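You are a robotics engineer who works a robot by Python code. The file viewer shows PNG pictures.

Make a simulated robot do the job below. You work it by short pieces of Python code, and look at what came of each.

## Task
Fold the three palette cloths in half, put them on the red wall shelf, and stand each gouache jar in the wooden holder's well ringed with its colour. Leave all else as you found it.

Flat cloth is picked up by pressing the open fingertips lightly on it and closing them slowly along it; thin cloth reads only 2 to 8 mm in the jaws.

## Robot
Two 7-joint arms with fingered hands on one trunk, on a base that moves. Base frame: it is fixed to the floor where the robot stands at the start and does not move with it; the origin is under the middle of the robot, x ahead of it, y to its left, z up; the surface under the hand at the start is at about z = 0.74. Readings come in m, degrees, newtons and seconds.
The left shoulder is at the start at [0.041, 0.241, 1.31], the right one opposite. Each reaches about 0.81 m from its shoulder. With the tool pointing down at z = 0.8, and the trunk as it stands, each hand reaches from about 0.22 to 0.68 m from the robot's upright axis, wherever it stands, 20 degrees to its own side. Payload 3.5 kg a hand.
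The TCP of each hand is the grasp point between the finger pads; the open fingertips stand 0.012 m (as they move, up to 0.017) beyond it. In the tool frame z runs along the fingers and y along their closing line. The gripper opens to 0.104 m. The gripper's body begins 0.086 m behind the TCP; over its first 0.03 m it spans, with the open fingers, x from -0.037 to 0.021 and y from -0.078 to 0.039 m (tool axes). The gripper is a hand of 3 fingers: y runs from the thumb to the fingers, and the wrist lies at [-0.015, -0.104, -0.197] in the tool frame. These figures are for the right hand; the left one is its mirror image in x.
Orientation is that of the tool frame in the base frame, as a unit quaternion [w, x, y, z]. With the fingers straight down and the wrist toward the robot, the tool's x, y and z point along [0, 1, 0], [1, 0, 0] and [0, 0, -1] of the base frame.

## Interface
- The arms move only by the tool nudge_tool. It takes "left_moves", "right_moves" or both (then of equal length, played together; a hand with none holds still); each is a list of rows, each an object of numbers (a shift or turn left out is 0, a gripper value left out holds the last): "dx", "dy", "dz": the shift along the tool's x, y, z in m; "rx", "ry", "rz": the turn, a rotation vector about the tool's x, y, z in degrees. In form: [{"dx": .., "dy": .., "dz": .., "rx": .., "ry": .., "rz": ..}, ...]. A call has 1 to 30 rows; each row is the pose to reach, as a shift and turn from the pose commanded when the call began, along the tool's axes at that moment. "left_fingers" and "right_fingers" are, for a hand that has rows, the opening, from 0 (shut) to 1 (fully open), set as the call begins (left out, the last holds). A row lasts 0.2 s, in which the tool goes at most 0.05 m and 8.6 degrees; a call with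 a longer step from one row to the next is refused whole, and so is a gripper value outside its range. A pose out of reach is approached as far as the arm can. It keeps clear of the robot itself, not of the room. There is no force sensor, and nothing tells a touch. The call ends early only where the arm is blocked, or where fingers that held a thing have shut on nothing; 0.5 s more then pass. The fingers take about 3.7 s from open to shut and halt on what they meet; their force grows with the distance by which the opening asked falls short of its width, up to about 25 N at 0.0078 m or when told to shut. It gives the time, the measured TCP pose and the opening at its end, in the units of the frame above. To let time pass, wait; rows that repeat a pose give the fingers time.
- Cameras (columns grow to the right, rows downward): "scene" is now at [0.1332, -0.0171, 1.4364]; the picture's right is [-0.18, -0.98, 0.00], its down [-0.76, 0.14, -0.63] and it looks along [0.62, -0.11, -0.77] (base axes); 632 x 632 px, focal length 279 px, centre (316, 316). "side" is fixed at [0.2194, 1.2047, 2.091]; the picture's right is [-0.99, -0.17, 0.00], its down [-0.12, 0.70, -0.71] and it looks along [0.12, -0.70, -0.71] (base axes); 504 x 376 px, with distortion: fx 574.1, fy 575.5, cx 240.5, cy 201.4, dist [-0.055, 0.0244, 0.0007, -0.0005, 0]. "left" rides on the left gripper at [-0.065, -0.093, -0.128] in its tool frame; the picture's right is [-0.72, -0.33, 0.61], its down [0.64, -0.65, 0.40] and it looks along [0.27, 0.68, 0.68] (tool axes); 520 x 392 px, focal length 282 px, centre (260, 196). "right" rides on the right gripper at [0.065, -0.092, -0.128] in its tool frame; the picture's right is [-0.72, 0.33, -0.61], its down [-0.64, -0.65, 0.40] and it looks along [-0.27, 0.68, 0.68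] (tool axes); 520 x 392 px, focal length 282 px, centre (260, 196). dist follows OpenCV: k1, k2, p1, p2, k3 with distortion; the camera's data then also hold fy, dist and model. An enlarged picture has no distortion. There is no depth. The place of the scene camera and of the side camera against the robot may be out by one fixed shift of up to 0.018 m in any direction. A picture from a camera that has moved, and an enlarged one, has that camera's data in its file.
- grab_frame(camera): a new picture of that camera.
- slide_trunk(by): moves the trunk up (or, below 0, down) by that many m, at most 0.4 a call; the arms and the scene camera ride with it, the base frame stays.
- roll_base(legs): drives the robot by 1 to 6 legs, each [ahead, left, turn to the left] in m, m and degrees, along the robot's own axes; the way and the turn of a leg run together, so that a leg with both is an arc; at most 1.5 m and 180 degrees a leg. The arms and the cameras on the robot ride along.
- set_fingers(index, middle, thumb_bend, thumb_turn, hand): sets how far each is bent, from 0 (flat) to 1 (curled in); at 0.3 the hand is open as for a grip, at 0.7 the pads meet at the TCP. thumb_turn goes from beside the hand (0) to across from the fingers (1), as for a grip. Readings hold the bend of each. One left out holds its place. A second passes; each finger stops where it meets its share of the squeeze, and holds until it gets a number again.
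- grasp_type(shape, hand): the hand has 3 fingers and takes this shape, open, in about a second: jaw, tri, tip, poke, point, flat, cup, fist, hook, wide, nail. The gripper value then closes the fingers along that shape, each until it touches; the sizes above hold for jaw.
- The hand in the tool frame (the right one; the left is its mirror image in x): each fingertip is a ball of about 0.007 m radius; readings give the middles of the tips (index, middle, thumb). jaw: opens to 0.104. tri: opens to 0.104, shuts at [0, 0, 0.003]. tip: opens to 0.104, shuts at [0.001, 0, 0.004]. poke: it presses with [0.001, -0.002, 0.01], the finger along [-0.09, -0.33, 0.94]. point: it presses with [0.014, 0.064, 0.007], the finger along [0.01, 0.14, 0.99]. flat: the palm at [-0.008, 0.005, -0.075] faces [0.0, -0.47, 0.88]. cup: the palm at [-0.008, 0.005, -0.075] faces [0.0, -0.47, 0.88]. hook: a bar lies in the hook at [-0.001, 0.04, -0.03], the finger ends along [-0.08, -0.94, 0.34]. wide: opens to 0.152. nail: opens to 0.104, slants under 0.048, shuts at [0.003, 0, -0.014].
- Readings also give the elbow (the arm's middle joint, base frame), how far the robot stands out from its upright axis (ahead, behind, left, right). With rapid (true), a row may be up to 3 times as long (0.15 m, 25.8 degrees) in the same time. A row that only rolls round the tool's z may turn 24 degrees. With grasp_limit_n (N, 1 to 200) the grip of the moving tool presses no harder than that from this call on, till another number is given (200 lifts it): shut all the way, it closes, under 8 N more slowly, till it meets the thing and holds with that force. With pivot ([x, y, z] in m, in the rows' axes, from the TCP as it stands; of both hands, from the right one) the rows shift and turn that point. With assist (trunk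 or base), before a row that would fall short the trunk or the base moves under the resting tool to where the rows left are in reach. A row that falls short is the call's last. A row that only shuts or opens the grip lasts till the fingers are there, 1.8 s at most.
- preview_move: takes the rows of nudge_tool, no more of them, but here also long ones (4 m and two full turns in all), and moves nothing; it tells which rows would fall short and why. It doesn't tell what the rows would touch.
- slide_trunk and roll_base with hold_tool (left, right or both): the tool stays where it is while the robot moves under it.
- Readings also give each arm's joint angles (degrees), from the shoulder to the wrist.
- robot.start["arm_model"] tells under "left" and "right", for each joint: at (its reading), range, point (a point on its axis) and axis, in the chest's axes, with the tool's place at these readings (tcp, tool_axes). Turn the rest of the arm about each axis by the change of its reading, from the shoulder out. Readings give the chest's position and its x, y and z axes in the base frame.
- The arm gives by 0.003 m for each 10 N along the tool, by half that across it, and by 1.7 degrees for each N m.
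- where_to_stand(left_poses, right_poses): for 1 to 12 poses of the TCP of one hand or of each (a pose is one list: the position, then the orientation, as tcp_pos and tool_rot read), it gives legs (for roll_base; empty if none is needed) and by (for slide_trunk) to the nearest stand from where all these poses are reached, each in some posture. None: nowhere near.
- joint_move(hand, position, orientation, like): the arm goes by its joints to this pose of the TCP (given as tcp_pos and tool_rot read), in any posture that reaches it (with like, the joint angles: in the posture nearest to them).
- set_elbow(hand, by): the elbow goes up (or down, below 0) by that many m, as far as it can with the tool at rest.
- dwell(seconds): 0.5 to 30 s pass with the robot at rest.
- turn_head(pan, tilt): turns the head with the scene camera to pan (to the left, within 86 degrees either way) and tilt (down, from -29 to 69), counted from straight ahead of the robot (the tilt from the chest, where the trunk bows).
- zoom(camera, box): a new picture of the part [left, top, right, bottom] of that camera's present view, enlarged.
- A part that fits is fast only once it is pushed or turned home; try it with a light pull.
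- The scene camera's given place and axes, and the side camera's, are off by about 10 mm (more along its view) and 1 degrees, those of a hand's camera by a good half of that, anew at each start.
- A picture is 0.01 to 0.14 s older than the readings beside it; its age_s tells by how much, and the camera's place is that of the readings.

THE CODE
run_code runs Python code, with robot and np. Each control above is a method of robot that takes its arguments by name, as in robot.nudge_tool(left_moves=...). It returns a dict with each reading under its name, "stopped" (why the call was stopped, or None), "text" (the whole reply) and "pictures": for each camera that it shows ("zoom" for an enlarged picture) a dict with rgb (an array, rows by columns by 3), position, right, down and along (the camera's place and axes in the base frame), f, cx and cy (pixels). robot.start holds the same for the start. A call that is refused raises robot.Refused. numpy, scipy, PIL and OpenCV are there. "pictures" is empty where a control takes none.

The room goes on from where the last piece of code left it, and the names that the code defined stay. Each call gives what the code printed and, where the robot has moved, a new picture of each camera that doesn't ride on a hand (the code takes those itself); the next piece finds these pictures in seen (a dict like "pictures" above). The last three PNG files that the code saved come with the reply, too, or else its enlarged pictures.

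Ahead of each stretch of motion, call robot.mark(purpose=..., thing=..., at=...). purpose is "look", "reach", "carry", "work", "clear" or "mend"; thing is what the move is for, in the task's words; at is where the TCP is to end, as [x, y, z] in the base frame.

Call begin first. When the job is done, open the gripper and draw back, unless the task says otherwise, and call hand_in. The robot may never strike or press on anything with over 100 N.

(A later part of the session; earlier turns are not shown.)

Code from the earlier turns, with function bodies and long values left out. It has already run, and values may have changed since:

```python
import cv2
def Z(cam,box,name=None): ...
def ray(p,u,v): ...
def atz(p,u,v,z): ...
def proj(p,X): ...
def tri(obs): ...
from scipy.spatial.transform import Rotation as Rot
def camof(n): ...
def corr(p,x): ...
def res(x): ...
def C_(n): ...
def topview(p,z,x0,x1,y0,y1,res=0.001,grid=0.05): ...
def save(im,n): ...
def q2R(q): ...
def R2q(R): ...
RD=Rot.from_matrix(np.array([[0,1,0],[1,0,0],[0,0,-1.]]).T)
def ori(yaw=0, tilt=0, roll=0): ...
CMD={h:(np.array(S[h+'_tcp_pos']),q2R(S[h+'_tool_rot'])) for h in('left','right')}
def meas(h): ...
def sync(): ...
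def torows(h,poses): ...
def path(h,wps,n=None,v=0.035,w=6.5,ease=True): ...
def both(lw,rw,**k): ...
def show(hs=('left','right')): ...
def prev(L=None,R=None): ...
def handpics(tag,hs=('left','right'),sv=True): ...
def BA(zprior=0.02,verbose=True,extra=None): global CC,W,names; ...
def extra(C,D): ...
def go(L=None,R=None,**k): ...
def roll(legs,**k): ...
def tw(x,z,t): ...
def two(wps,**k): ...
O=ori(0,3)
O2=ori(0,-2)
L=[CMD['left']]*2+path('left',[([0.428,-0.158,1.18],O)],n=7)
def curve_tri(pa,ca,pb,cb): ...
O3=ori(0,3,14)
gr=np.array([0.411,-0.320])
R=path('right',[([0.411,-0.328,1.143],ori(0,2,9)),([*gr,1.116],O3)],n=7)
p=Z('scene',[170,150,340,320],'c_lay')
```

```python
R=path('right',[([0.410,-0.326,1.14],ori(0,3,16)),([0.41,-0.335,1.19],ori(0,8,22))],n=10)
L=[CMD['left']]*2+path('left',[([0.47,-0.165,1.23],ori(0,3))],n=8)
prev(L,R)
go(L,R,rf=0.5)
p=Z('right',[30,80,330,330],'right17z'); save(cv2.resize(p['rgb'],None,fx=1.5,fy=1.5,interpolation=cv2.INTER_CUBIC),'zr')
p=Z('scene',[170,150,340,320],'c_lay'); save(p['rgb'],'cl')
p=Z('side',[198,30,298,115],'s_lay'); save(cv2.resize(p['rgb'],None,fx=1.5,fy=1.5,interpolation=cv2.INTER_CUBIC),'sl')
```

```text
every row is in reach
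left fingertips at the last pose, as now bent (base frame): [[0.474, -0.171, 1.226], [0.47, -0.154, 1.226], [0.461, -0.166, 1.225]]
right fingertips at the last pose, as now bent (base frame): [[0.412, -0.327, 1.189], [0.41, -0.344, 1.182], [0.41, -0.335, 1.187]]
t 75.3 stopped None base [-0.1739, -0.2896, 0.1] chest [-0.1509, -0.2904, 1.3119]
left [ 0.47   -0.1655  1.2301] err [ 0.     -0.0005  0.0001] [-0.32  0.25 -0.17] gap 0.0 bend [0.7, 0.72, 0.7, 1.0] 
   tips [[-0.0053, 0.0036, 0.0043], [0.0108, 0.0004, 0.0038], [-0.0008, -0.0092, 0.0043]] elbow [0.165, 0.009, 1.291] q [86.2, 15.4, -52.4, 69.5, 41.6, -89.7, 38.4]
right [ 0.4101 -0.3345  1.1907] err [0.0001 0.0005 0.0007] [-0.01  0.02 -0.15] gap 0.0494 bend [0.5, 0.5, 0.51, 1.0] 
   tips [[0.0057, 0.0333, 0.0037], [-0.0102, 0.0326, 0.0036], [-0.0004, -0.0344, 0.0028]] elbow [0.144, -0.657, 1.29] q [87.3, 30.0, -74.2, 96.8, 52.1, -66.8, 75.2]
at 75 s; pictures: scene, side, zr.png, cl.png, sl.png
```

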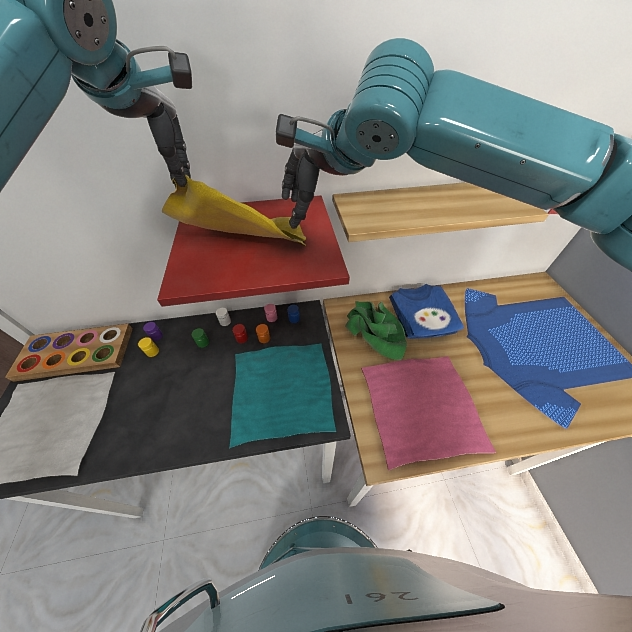

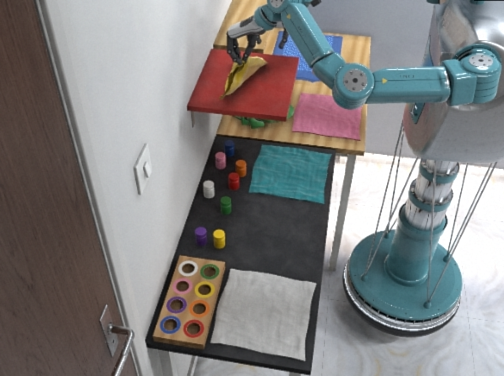

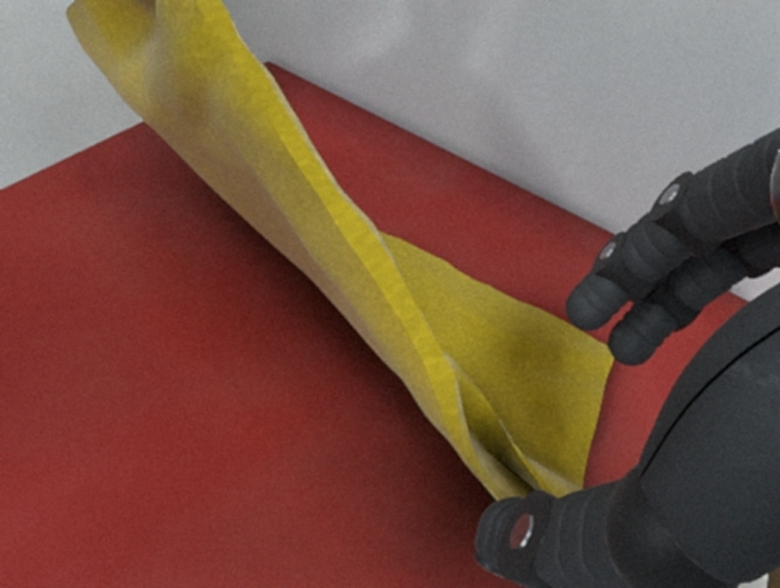

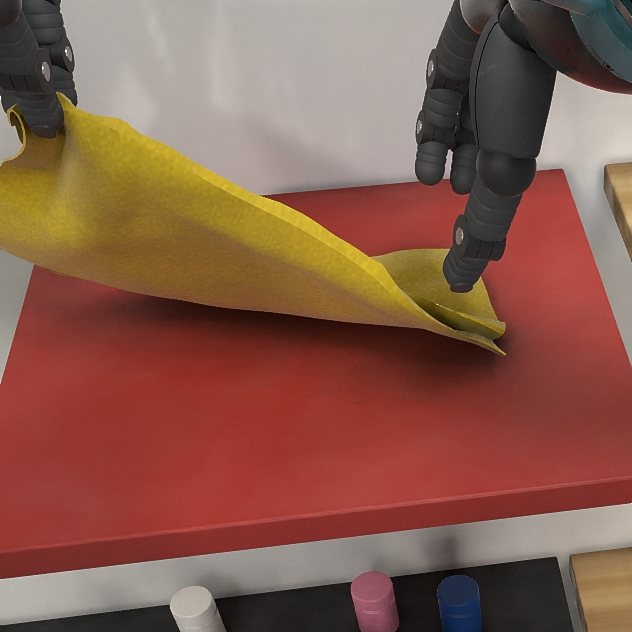

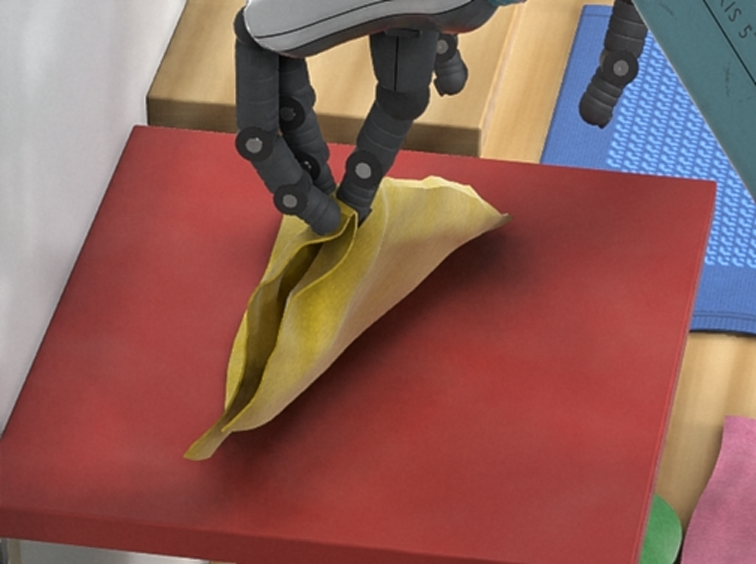

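```python
curve_tri(C_('c_lay'),[(280,210),(330,239),(370,264),(392,284),(415,303),(445,324)],C_('right17z'),np.array([(230,70),(280,140),(330,205),(375,265),(415,325),(440,375),(458,420),(480,462),(505,490)])/1.5)
print('end',tri([(C_('c_lay'),505,354),(C_('s_lay'),508/1.5,214/1.5)]))
curve_tri(C_('c_lay'),[(440,305),(470,315),(500,325)],C_('right17z'),np.array([(450,360),(490,405),(520,450),(560,490)])/1.5)
p=Z('right',[130,170,280,300],'right18z'); save(cv2.resize(p['rgb'],None,fx=2,fy=2,interpolation=cv2.INTER_CUBIC),'zr')
p=Z('scene',[250,195,320,265],'c_lay2'); save(p['rgb'],'cl')
```

```text
(280, 210) (array([ 0.4298, -0.2591,  1.1906]), [0.0001, 0.0001])
(330, 239) (array([ 0.428 , -0.2786,  1.1753]), [0.0001, 0.0001])
(370, 264) (array([ 0.4223, -0.2951,  1.1641]), [0.0, 0.0])
(392, 284) (array([ 0.4204, -0.3038,  1.1537]), [0.0001, 0.0001])
(415, 303) (array([ 0.4181, -0.3134,  1.1437]), [0.0, 0.0])
(445, 324) (array([ 0.419 , -0.3268,  1.1295]), [0.0, 0.0])
end (array([ 0.4168, -0.3558,  1.1107]), [0.001, 0.001])
(440, 305) (array([ 0.4356, -0.3261,  1.1296]), [0.0, 0.0])
(470, 315) (array([ 0.4333, -0.3406,  1.1234]), [0.0, 0.0])
(500, 325) (array([ 0.4387, -0.3523,  1.1116]), [0.0038, 0.0038])
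at 75 s; pictures: zr.png, cl.png
```

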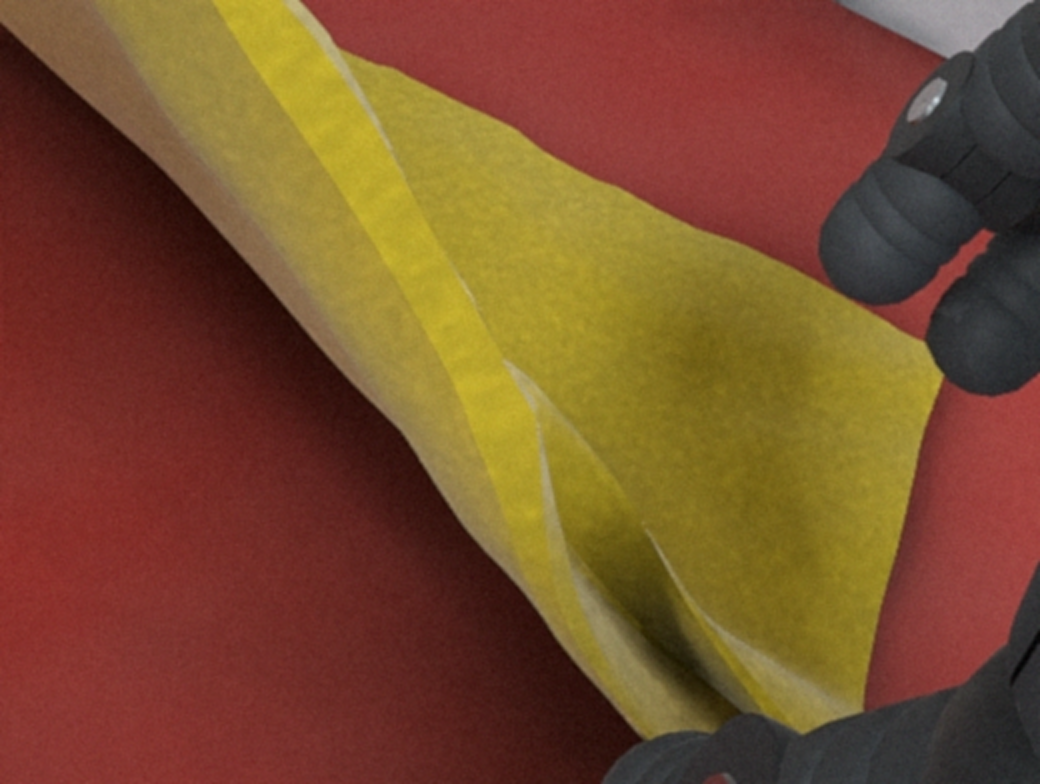

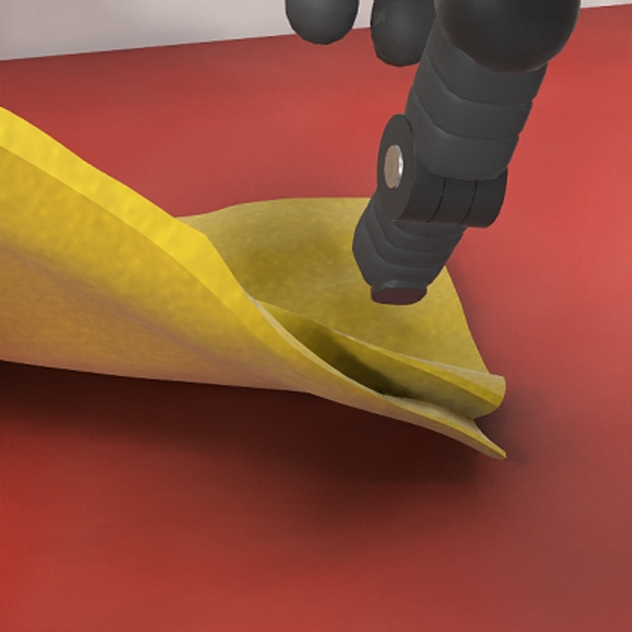

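```python
O4=Rot.from_euler('z',-8,degrees=True)*Rot.from_euler('x',42,degrees=True)*Rot.from_euler('y',-15,degrees=True)*RD
zt_=O4.apply([0,0,1]); pp=np.array([0.425,-0.293,1.1445]); tcp=pp-0.003*zt_
print(zt_,O4.apply([0,1,0]),tcp)
R=path('right',[(tcp-0.04*zt_,O4),(tcp,O4)],v=0.012,w=6)
print(len(R)); r=prev(R=R)
if 'every row is in reach' in r['text']:
    go(R=R,rf=0.45)
    p=Z('right',[110,130,330,340],'right18z'); save(cv2.resize(p['rgb'],None,fx=1.5,fy=1.5,interpolation=cv2.INTER_CUBIC),'zr')
    p=Z('scene',[235,175,325,265],'c_lay2'); save(p['rgb'],'cl')
    p=Z('side',[198,30,298,115],'s_lay'); save(cv2.resize(p['rgb'],None,fx=1.5,fy=1.5,interpolation=cv2.INTER_CUBIC),'sl')
```

```text
[ 0.3463  0.604  -0.7178] [ 0.9324 -0.3059  0.1923] [ 0.424  -0.2948  1.1467]
11
every row is in reach
right fingertips at the last pose, as now bent (base frame): [[0.457, -0.298, 1.154], [0.455, -0.311, 1.143], [0.394, -0.283, 1.138]]
t 77.9 stopped None base [-0.1739, -0.2896, 0.1] chest [-0.1509, -0.2902, 1.3119]
right [ 0.4251 -0.2943  1.1466] err [ 0.0011  0.0005 -0.0001] [-0.12 -0.13  0.13] gap 0.0472 bend [0.52, 0.52, 0.52, 1.0] 
   tips [[0.0059, 0.0297, 0.0039], [-0.0117, 0.0308, 0.0044], [0.0001, -0.031, 0.0028]] elbow [0.135, -0.641, 1.216] q [72.0, 26.6, -72.5, 100.4, 21.6, -61.2, 107.6]
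at 78 s; pictures: scene, side, zr.png, cl.png, sl.png
```

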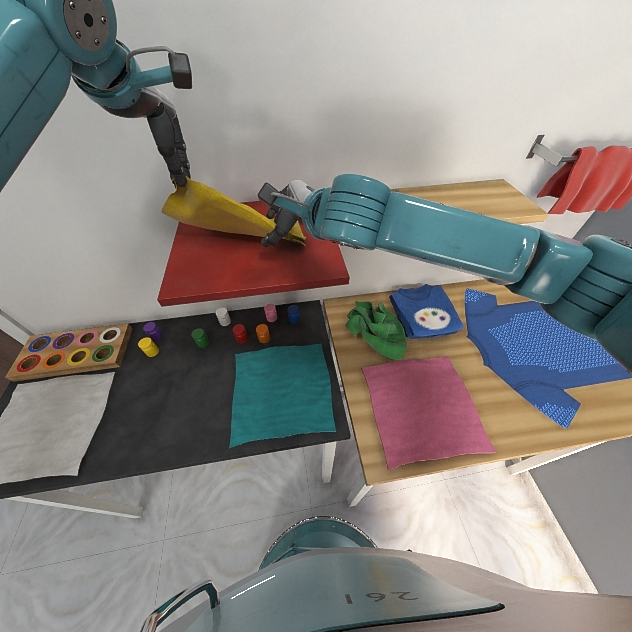

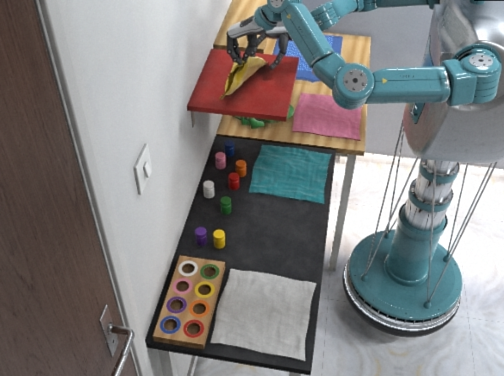

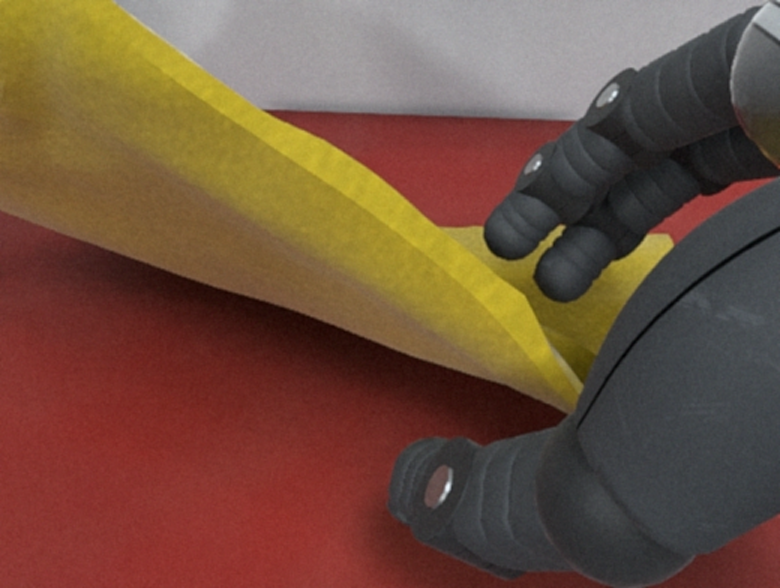

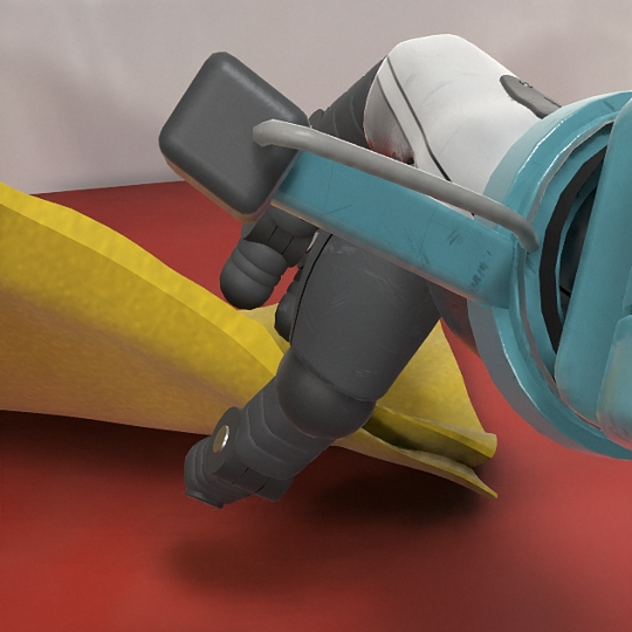

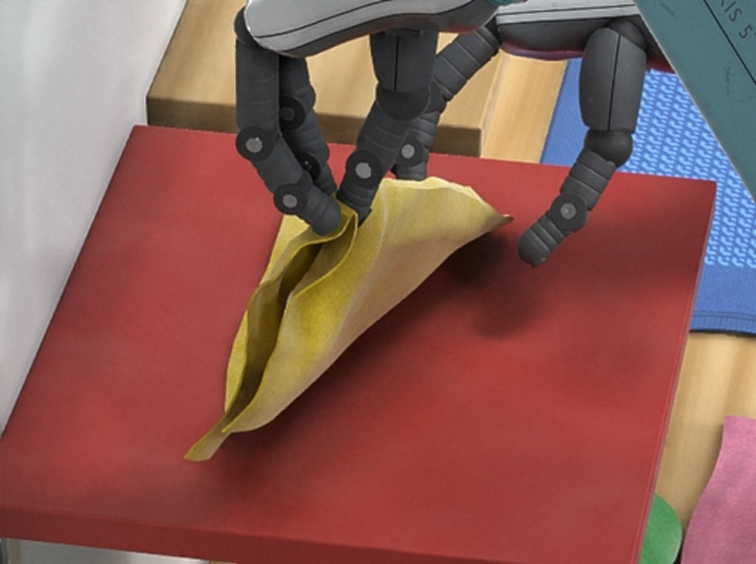

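```python
t,Rr=meas('right')
ca=np.array([(330,165),(420,235),(470,275),(510,315),(535,355)])/1.5
cb=np.array([(230,70),(280,140),(330,205),(375,265),(415,325),(440,375),(458,420),(480,462)])/1.5
tt=np.linspace(0,len(cb)-1,400); cbb=np.c_[np.interp(tt,range(len(cb)),cb[:,0]),np.interp(tt,range(len(cb)),cb[:,1])]
for u,v in ca:
    b=min((tri([(C_('right18z'),u,v),(C_('right17z'),*q)]) for q in cbb),key=lambda x:x[1][0]); print(b[0],Rr.inv().apply(b[0]-t))
R=path('right',[(tcp+0.004*zt_,O4)],n=2,ease=False); R+= [R[-1]]*6
go(R=R,rf=0)
p=Z('right',[110,130,330,340],'right19z'); save(cv2.resize(p['rgb'],None,fx=1.5,fy=1.5,interpolation=cv2.INTER_CUBIC),'zr')
p=Z('scene',[235,175,325,265],'c_lay2'); save(p['rgb'],'cl')
```

```text
[ 0.4351 -0.2595  1.1828] [ 0.0508  0.0059 -0.0016]
[ 0.4356 -0.2768  1.1659] [0.0268 0.0083 0.0003]
[ 0.4327 -0.2875  1.158 ] [ 0.0133  0.0072 -0.0015]
[ 0.431  -0.2962  1.1486] [ 0.0005  0.0065 -0.0005]
[ 0.4338 -0.3024  1.1341] [-0.0134  0.0082  0.0071]
t 80.0 stopped None base [-0.1739, -0.2896, 0.1] chest [-0.1509, -0.2903, 1.3119]
right [ 0.4264 -0.2923  1.1437] err [ 0.0011  0.0001 -0.0001] [-0.14 -0.09  0.06] gap 0.0 bend [0.7, 0.71, 0.7, 1.0] 
   tips [[0.0064, 0.0023, 0.0044], [-0.0109, 0.0029, 0.0047], [-0.0003, -0.0101, 0.0043]] elbow [0.136, -0.638, 1.214] q [71.7, 26.1, -72.6, 99.8, 21.2, -60.9, 107.7]
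at 80 s; pictures: scene, side, zr.png, cl.png
```

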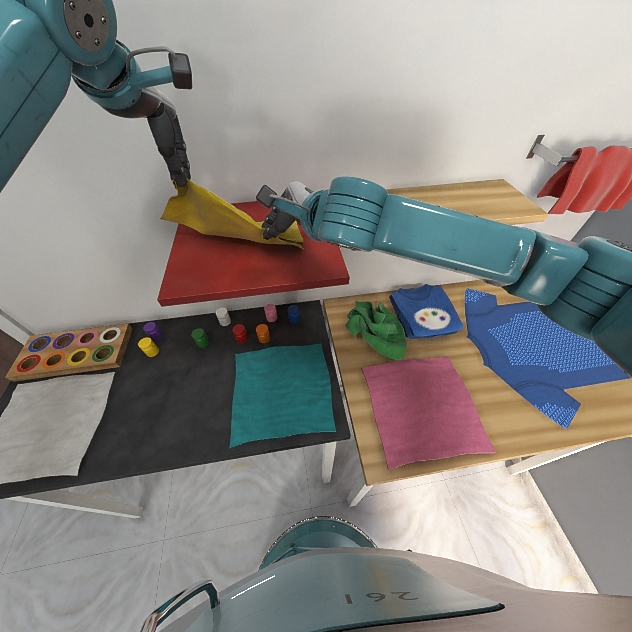

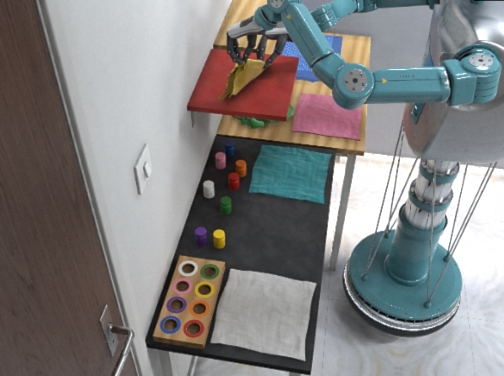

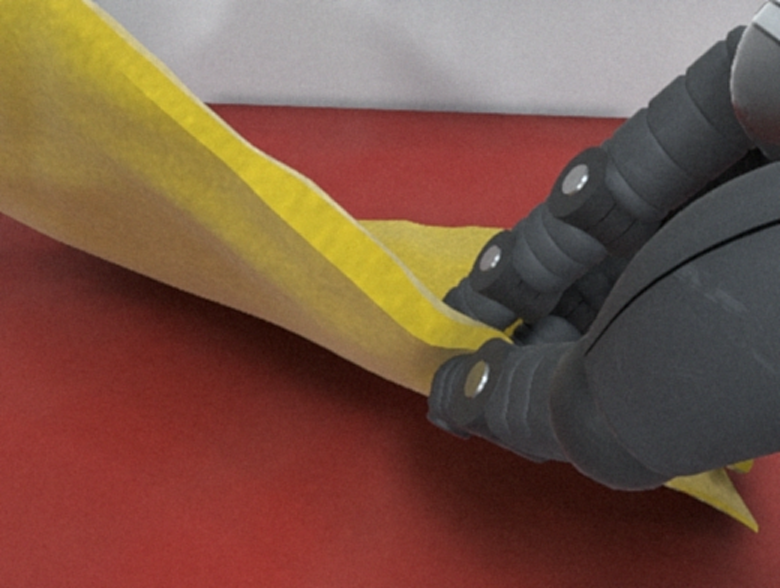

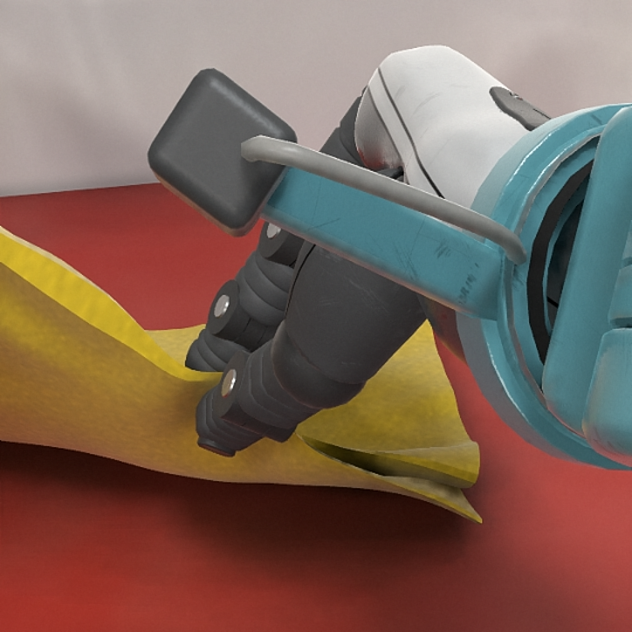

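```python
yl,yr=-0.162,-0.318
OL=ori(0,3,-5); OR=ori(0,3,7)
L,R=both([([0.45,-0.163,1.24],ori(0,3,-2)),([0.425,yl,1.25],OL)],[([0.427,-0.307,1.195],ori(-3,8,24)),([0.425,yr,1.25],OR)],v=0.014,w=4.5)
print(len(L)); r=prev(L,R)
if 'every row is in reach' in r['text']:
    go(L,R)
    p=Z('scene',[130,110,350,330],'c_lay'); save(p['rgb'],'cl')
    p=Z('side',[198,20,298,115],'s_lay'); save(cv2.resize(p['rgb'],None,fx=1.5,fy=1.5,interpolation=cv2.INTER_CUBIC),'sl')
```

```text
13
every row is in reach
left fingertips at the last pose, as now bent (base frame): [[0.429, -0.168, 1.247], [0.425, -0.151, 1.245], [0.416, -0.163, 1.245]]
right fingertips at the last pose, as now bent (base frame): [[0.426, -0.312, 1.247], [0.426, -0.327, 1.245], [0.415, -0.318, 1.245]]
t 85.8 stopped None base [-0.1739, -0.2896, 0.1] chest [-0.1508, -0.2903, 1.3123]
left [ 0.4247 -0.1622  1.2503] err [-0.0003 -0.0002  0.0003] [-0.03  0.08  0.13] gap 0.0 bend [0.7, 0.72, 0.7, 1.0] 
   tips [[-0.0053, 0.0036, 0.0043], [0.0108, 0.0004, 0.0038], [-0.0008, -0.0092, 0.0043]] elbow [0.156, 0.043, 1.283] q [84.0, 21.8, -49.1, 84.9, 46.2, -95.9, 45.8]
right [ 0.4256 -0.3176  1.2495] err [ 0.0006  0.0004 -0.0005] [ 0.05 -0.01  0.06] gap 0.0 bend [0.71, 0.71, 0.7, 1.0] 
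   tips [[0.0061, 0.0009, 0.0046], [-0.01, 0.0025, 0.0037], [-0.002, -0.0091, 0.0033]] elbow [0.164, -0.581, 1.358] q [101.1, 15.0, -76.9, 76.5, 61.7, -81.4, 63.0]
at 86 s; pictures: scene, side, cl.png, sl.png
```

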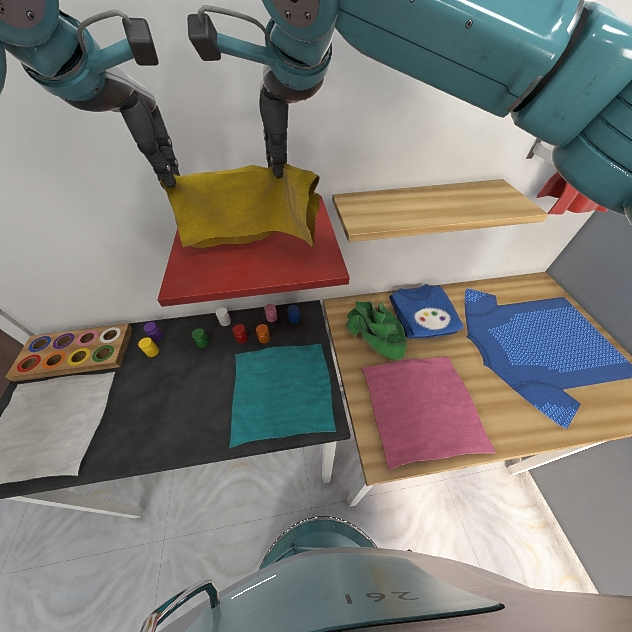

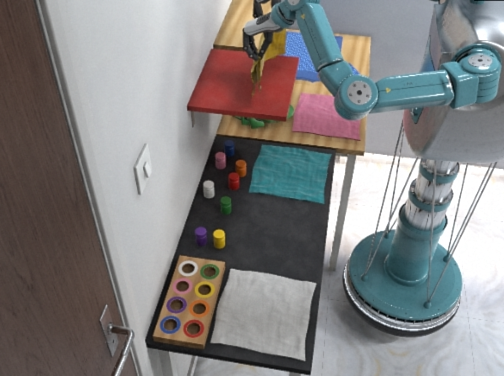

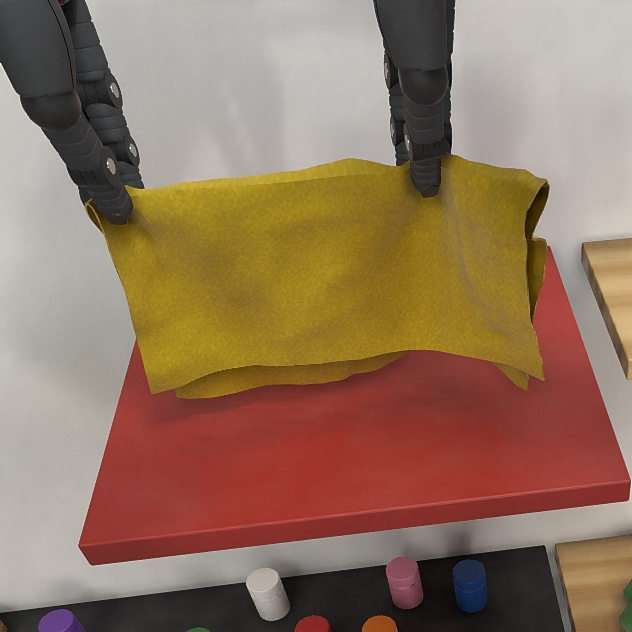

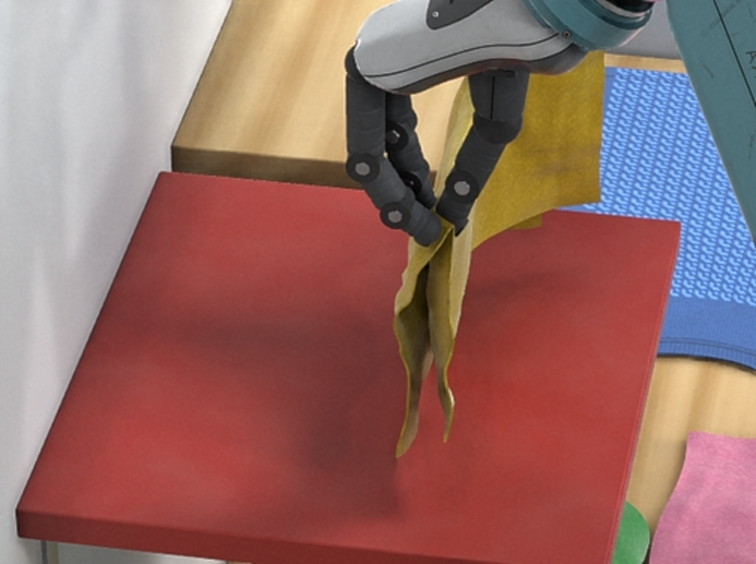

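```python
def tw(x,z,t): return ([x,yl,z],ori(0,t,-5)),([x,yr,z],ori(0,t,6))
L,R=two([(0.42,1.238,3),(0.436,1.222,3),(0.493,1.170,3),(0.553,1.121,2)],v=0.012)
print(len(L)); r=prev(L,R)
if 'every row is in reach' in r['text']:
    go(L,R)
    p=Z('scene',[160,150,340,330],'c_lay'); save(topview(C_('c_lay'),1.108,0.30,0.63,-0.45,-0.07,0.0005),'top_s')
    p=Z('side',[188,30,288,115],'s_lay'); save(cv2.resize(p['rgb'],None,fx=1.5,fy=1.5,interpolation=cv2.INTER_CUBIC),'sl')
```

```text
21
right hand would fall short: row 18, 19, 20, 21 (row 18: the arm is stretched; short by 0.009 m and 0.0 degrees; the last pose is in reach with the trunk moved by -0.15 m; with assist the robot looks for a place from which the rows are in reach)
left fingertips at the last pose, as now bent (base frame): [[0.557, -0.168, 1.118], [0.553, -0.151, 1.116], [0.544, -0.163, 1.117]]
right fingertips at the last pose, as now bent (base frame): [[0.554, -0.312, 1.117], [0.555, -0.328, 1.116], [0.544, -0.32, 1.117]]
at 87 s; pictures: scene, side
```

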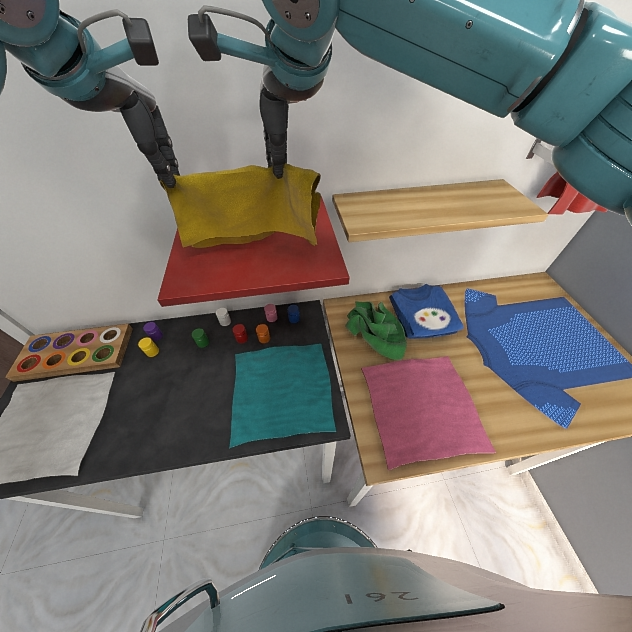

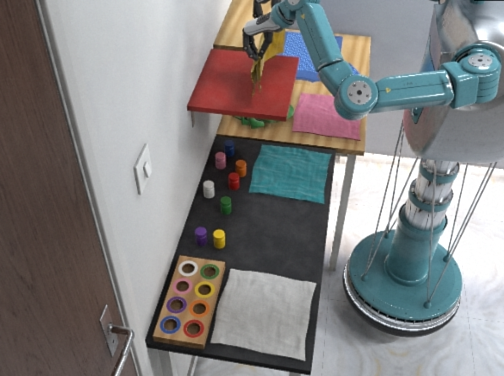

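```python
def tw(x,z,t): return ([x,yl,z],ori(0,t,-5)),([x,yr,z],ori(0,t,8))
L,R=two([(0.412,1.24,3),(0.428,1.222,3),(0.485,1.170,4),(0.545,1.121,7)],v=0.012)
print(len(L)); r=prev(L,R)
if 'every row is in reach' in r['text']:
    go(L,R)
    p=Z('scene',[160,150,340,330],'c_lay'); save(topview(C_('c_lay'),1.108,0.30,0.63,-0.45,-0.07,0.0005),'top_s')
    p=Z('side',[188,30,288,115],'s_lay'); save(cv2.resize(p['rgb'],None,fx=1.5,fy=1.5,interpolation=cv2.INTER_CUBIC),'sl')
```

```text
22
every row is in reach
left fingertips at the last pose, as now bent (base frame): [[0.55, -0.168, 1.118], [0.546, -0.151, 1.116], [0.537, -0.163, 1.116]]
right fingertips at the last pose, as now bent (base frame): [[0.547, -0.312, 1.118], [0.548, -0.328, 1.116], [0.537, -0.32, 1.116]]
t 91.9 stopped None base [-0.1739, -0.2896, 0.1] chest [-0.1512, -0.2903, 1.3124]
left [ 0.5449 -0.1621  1.1219] err [-0.0001 -0.0001  0.0009] [-0.03  0.02 -0.1 ] gap 0.0 bend [0.7, 0.72, 0.7, 1.0] 
   tips [[-0.0053, 0.0036, 0.0043], [0.0108, 0.0004, 0.0038], [-0.0008, -0.0092, 0.0043]] elbow [0.165, -0.021, 1.253] q [78.9, 9.6, -52.6, 46.9, 37.7, -62.7, 31.5]
right [ 0.5456 -0.3182  1.1208] err [ 0.0006 -0.0002 -0.0002] [-0.03  0.19 -0.23] gap 0.0 bend [0.71, 0.71, 0.7, 1.0] 
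   tips [[0.0061, 0.0009, 0.0046], [-0.01, 0.0025, 0.0037], [-0.002, -0.0091, 0.0033]] elbow [0.168, -0.483, 1.295] q [89.0, -3.6, -77.3, 29.0, 56.3, -52.3, 40.9]
at 92 s; pictures: scene, side, top_s.png, sl.png
```

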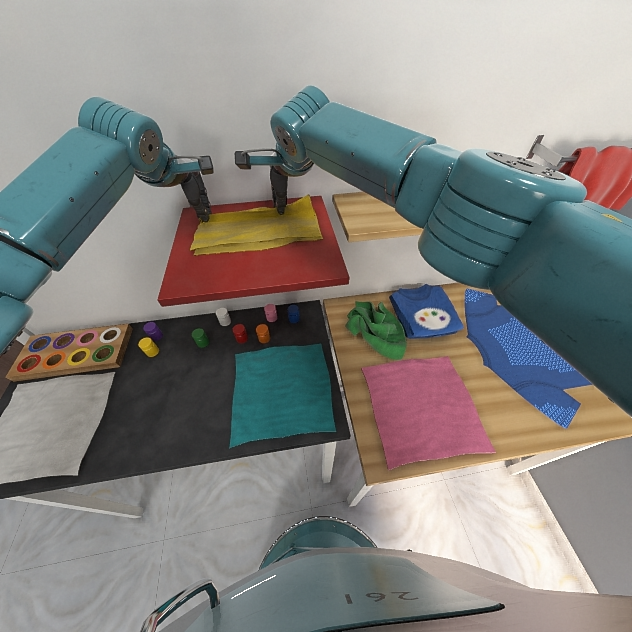

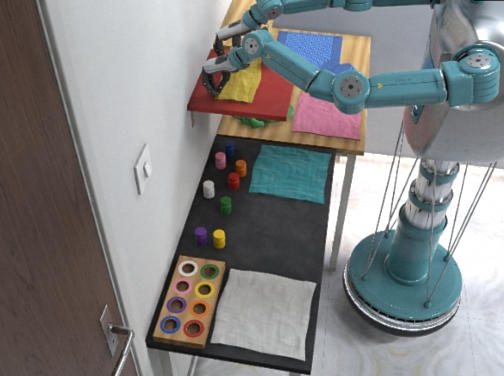

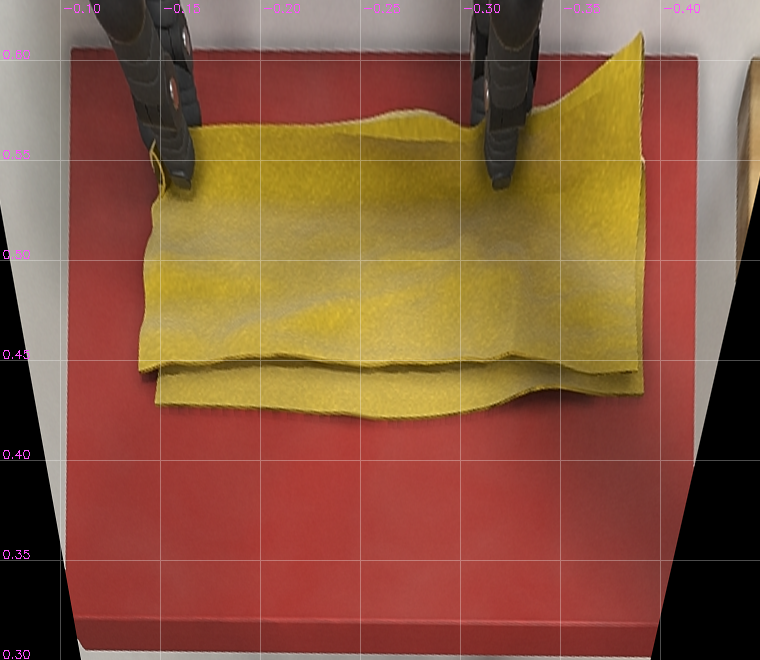

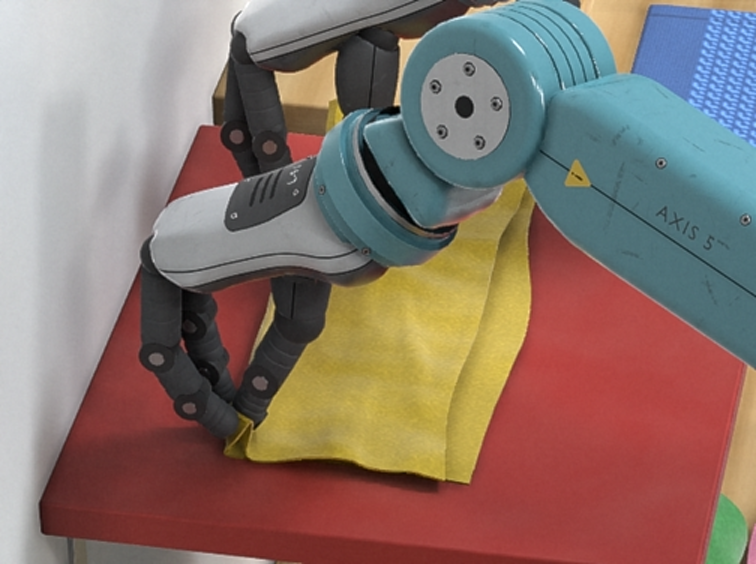

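```python
robot.mark(purpose='clear',thing='yellow palette cloth on the red wall shelf',at=[0.53,-0.162,1.175])
L1=[(np.array([x,yl,z]),ori(0,t,-5)) for x,z,t in [(0.546,1.121,7),(0.548,1.121,7),(0.550,1.122,8),(0.552,1.125,9),(0.553,1.133,10),(0.552,1.148,11),(0.547,1.165,12),(0.54,1.175,12)]]
R1=[(np.array([x,yr,z]),ori(0,t,8)) for x,z,t in [(0.547,1.121,8),(0.551,1.121,9),(0.556,1.121,11),(0.561,1.123,13),(0.564,1.132,15),(0.563,1.148,16),(0.555,1.168,16),(0.545,1.18,16)]]
r=prev(L1,R1)
if 'every row is in reach' in r['text']:
    go(L1,R1,lf=0.2,rf=0.2)
    p=Z('scene',[160,150,340,330],'c_lay'); save(topview(C_('c_lay'),1.108,0.30,0.63,-0.45,-0.07,0.0005),'top_s')
    handpics('20')
```

```text
every row is in reach
left fingertips at the last pose, as now bent (base frame): [[0.545, -0.168, 1.172], [0.541, -0.151, 1.17], [0.532, -0.163, 1.169]]
right fingertips at the last pose, as now bent (base frame): [[0.547, -0.312, 1.177], [0.549, -0.328, 1.175], [0.537, -0.32, 1.174]]
t 94.1 stopped None base [-0.1739, -0.2896, 0.1] chest [-0.1507, -0.2903, 1.3122]
left [ 0.5401 -0.1616  1.1745] err [ 0.0001  0.0004 -0.0005] [ 0.35 -0.11 -0.  ] gap 0.0218 bend [0.62, 0.62, 0.62, 1.0] 
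   tips [[-0.0059, 0.0183, 0.0035], [0.0111, 0.0173, 0.0042], [0.0002, -0.0192, 0.003]] elbow [0.163, 0.001, 1.262] q [80.6, 13.9, -53.6, 57.9, 36.3, -66.6, 36.4]
right [ 0.5451 -0.3184  1.1794] err [ 0.0001 -0.0004 -0.0006] [-0.1   0.06 -0.32] gap 0.0228 bend [0.62, 0.63, 0.61, 1.0] 
   tips [[0.0059, 0.0182, 0.0044], [-0.0105, 0.0177, 0.0026], [-0.0001, -0.0184, 0.0034]] elbow [0.172, -0.533, 1.313] q [93.0, 5.8, -82.6, 50.2, 48.8, -54.1, 56.6]
at 94 s; pictures: scene, side, top_s.png, left20.png, right20.png
```

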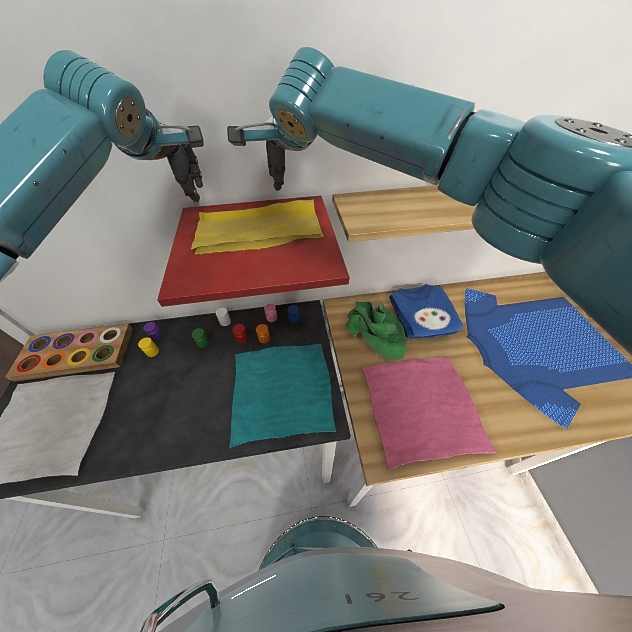

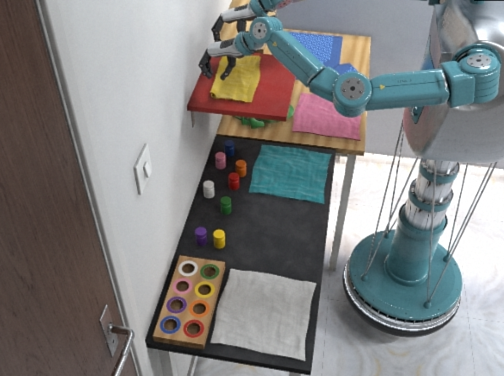

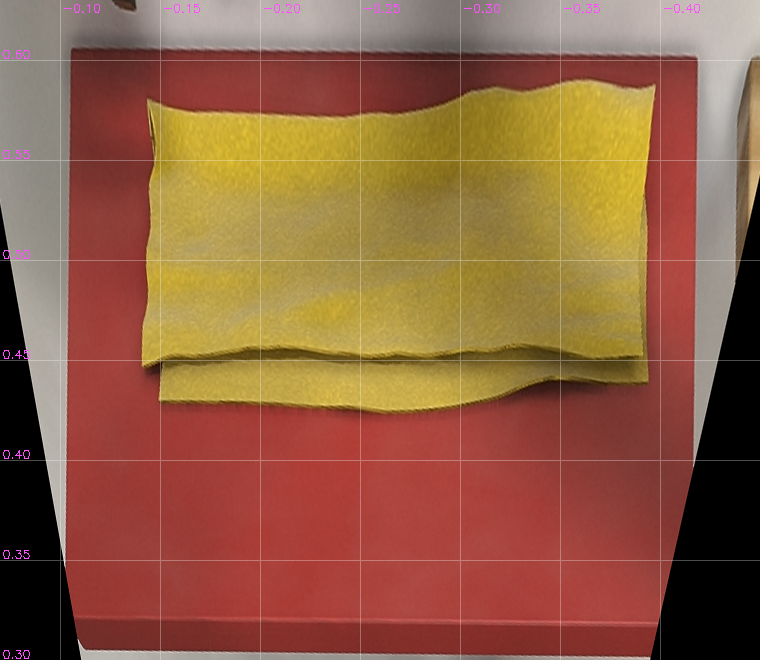

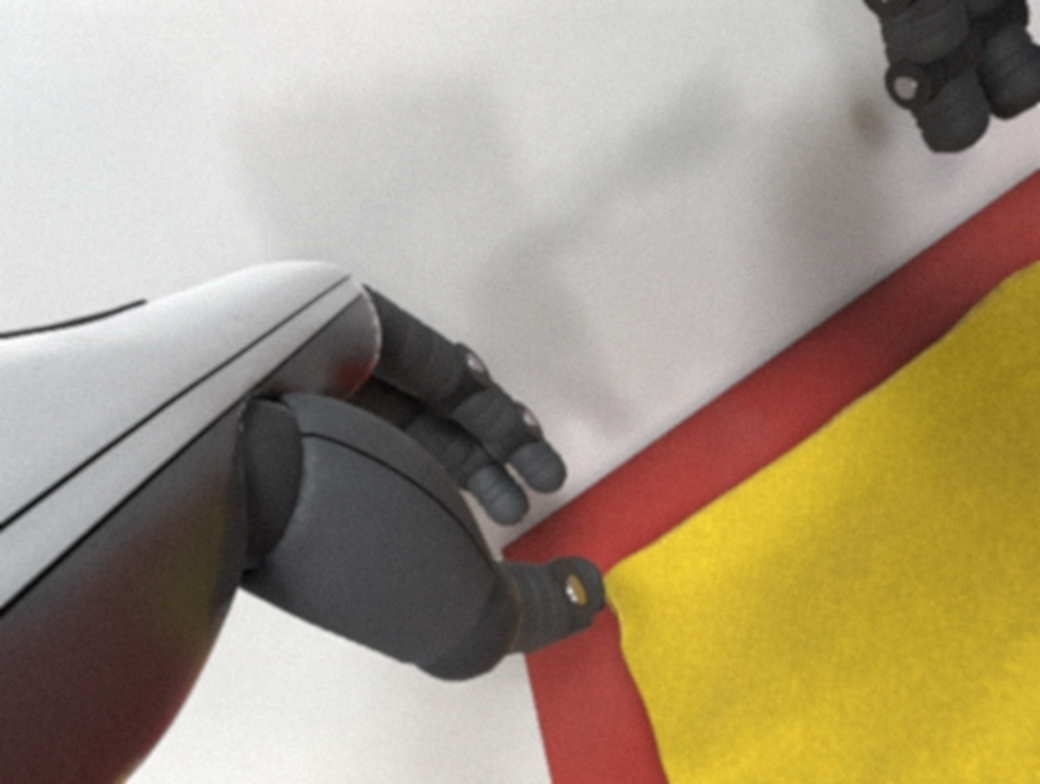

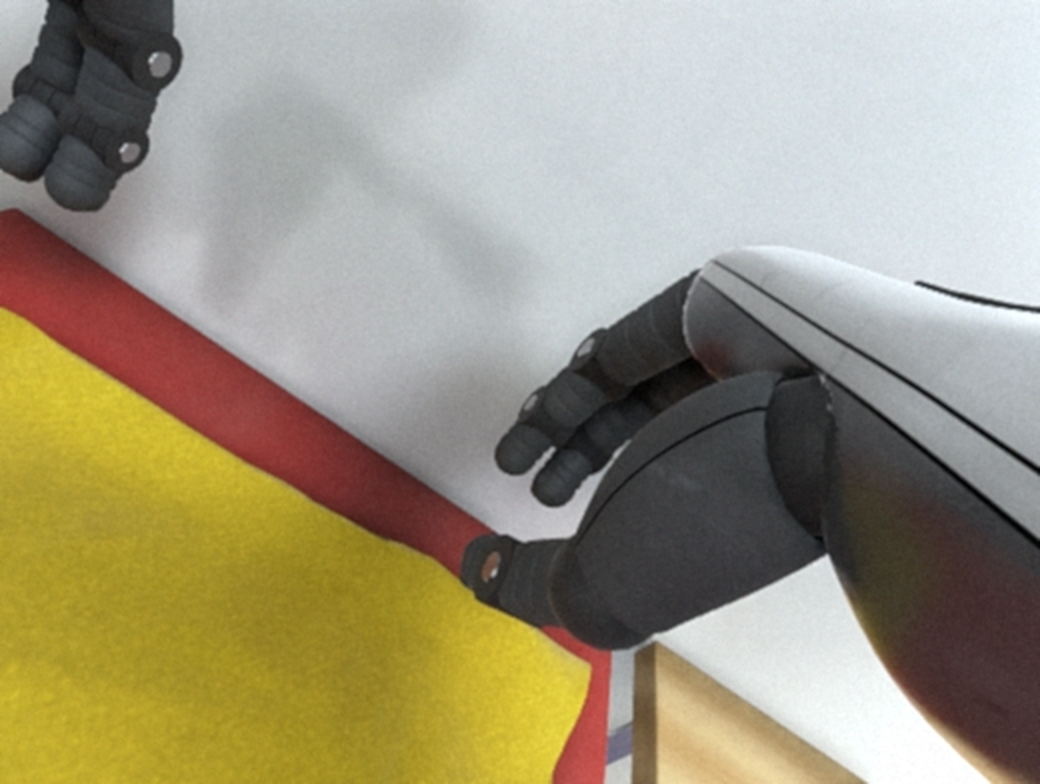

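```python
Z('scene',[215,325,355,465],'c_teal3')
save(topview(C_('c_teal3'),0.746,0.14,0.48,-0.45,-0.09,0.0005),'top_t')
def outline(p,z,x0,x1,y0,y1,test,res=0.0005):
    im=topview(p,z,x0,x1,y0,y1,res,grid=0).astype(float)
    m=test(im).astype('u1'); n,lab,st,_=cv2.connectedComponentsWithStats(m); k=1+np.argmax(st[1:,4]); m=lab==k
    xs=x1-res*np.arange(m.shape[0]); ys=y1-res*np.arange(m.shape[1])
    return m,xs,ys
m,xs,ys=outline(C_('c_teal3'),0.746,0.14,0.48,-0.45,-0.09,lambda im:(im[...,1]>im[...,0]+25)&(im[...,2]>im[...,0]+25))
for y in np.arange(-0.15,-0.39,-0.02):
    c=np.where(m[:,np.argmin(abs(ys-y))])[0]; print(round(y,3),xs[c[0]].round(4),xs[c[-1]].round(4),((xs[c[0]]+xs[c[-1]])/2).round(4))
for x in (0.28,0.31,0.34):
    c=np.where(m[np.argmin(abs(xs-x))])[0]; print(x,ys[c[0]],ys[c[-1]])
```

```text
-0.15 0.4405 0.1905 0.3155
-0.17 0.442 0.1935 0.3177
-0.19 0.441 0.1945 0.3177
-0.21 0.4425 0.1935 0.318
-0.23 0.4455 0.1925 0.319
-0.25 0.4465 0.1905 0.3185
-0.27 0.4445 0.1905 0.3175
-0.29 0.4415 0.191 0.3163
-0.31 0.44 0.1895 0.3147
-0.33 0.4355 0.188 0.3117
-0.35 0.4345 0.185 0.3097
-0.37 0.434 0.182 0.308
0.28 -0.1335 -0.38649999999999995
0.31 -0.135 -0.39
0.34 -0.1385 -0.391
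at 94 s; pictures: top_t.png
```

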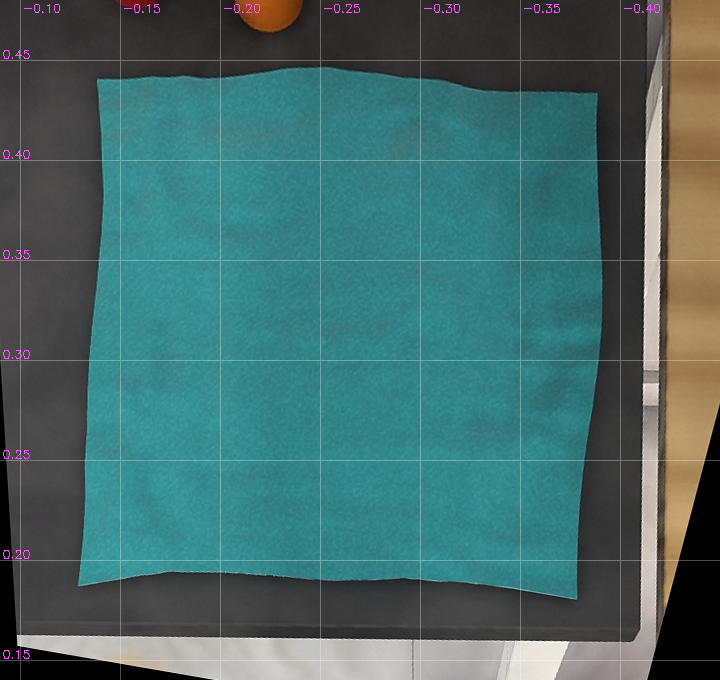

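```python
gl=np.array([0.3197,-0.162]); gr=np.array([0.3115,-0.362]); O=ori(-2,1)
robot.mark(purpose='reach',thing='teal palette cloth',at=[0.32,-0.162,0.752])
L,R=both([([0.40,-0.16,1.18],ori(0,10,-2)),([0.275,-0.16,1.14],ori(0,8)),([0.252,-0.161,1.03],ori(0,6)),([0.265,-0.162,0.87],ori(-1,3)),([*gl,0.775],O)],
         [([0.40,-0.335,1.18],ori(0,10,4)),([0.275,-0.355,1.14],ori(0,8)),([0.252,-0.36,1.03],ori(0,6)),([0.262,-0.362,0.87],ori(-1,3)),([*gr,0.775],O)],v=0.036)
print(len(L)); r=prev(L,R)
if 'every row is in reach' in r['text']:
    go(L,R,lf=0.55,rf=0.55)
    handpics('21')
```

```text
24
every row is in reach
left fingertips at the last pose, as now bent (base frame): [[0.338, -0.168, 0.771], [0.337, -0.151, 0.771], [0.301, -0.161, 0.772]]
right fingertips at the last pose, as now bent (base frame): [[0.33, -0.357, 0.771], [0.328, -0.374, 0.772], [0.293, -0.361, 0.772]]
t 99.2 stopped None base [-0.1739, -0.2896, 0.1] chest [-0.1507, -0.2903, 1.3114]
left [ 0.3201 -0.1622  0.7749] err [ 0.0004 -0.0002 -0.0001] [ 0.02  0.19 -0.11] gap 0.0572 bend [0.48, 0.48, 0.48, 1.0] 
   tips [[-0.0059, 0.0357, 0.0034], [0.0107, 0.0353, 0.0033], [-0.0003, -0.0372, 0.0026]] elbow [0.046, 0.049, 1.085] q [40.1, 24.3, -75.5, 75.9, 6.7, -51.0, 70.9]
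right [ 0.3118 -0.362   0.7745] err [ 0.0003  0.     -0.0005] [-0.15 -0.13 -0.11] gap 0.055 bend [0.48, 0.48, 0.51, 1.0] 
   tips [[0.0058, 0.0348, 0.0041], [-0.011, 0.0349, 0.0027], [0.0006, -0.0358, 0.0029]] elbow [0.111, -0.58, 1.134] q [59.1, 14.5, -109.1, 72.4, 15.3, -55.3, 101.4]
at 99 s; pictures: scene, side, left21.png, right21.png
```

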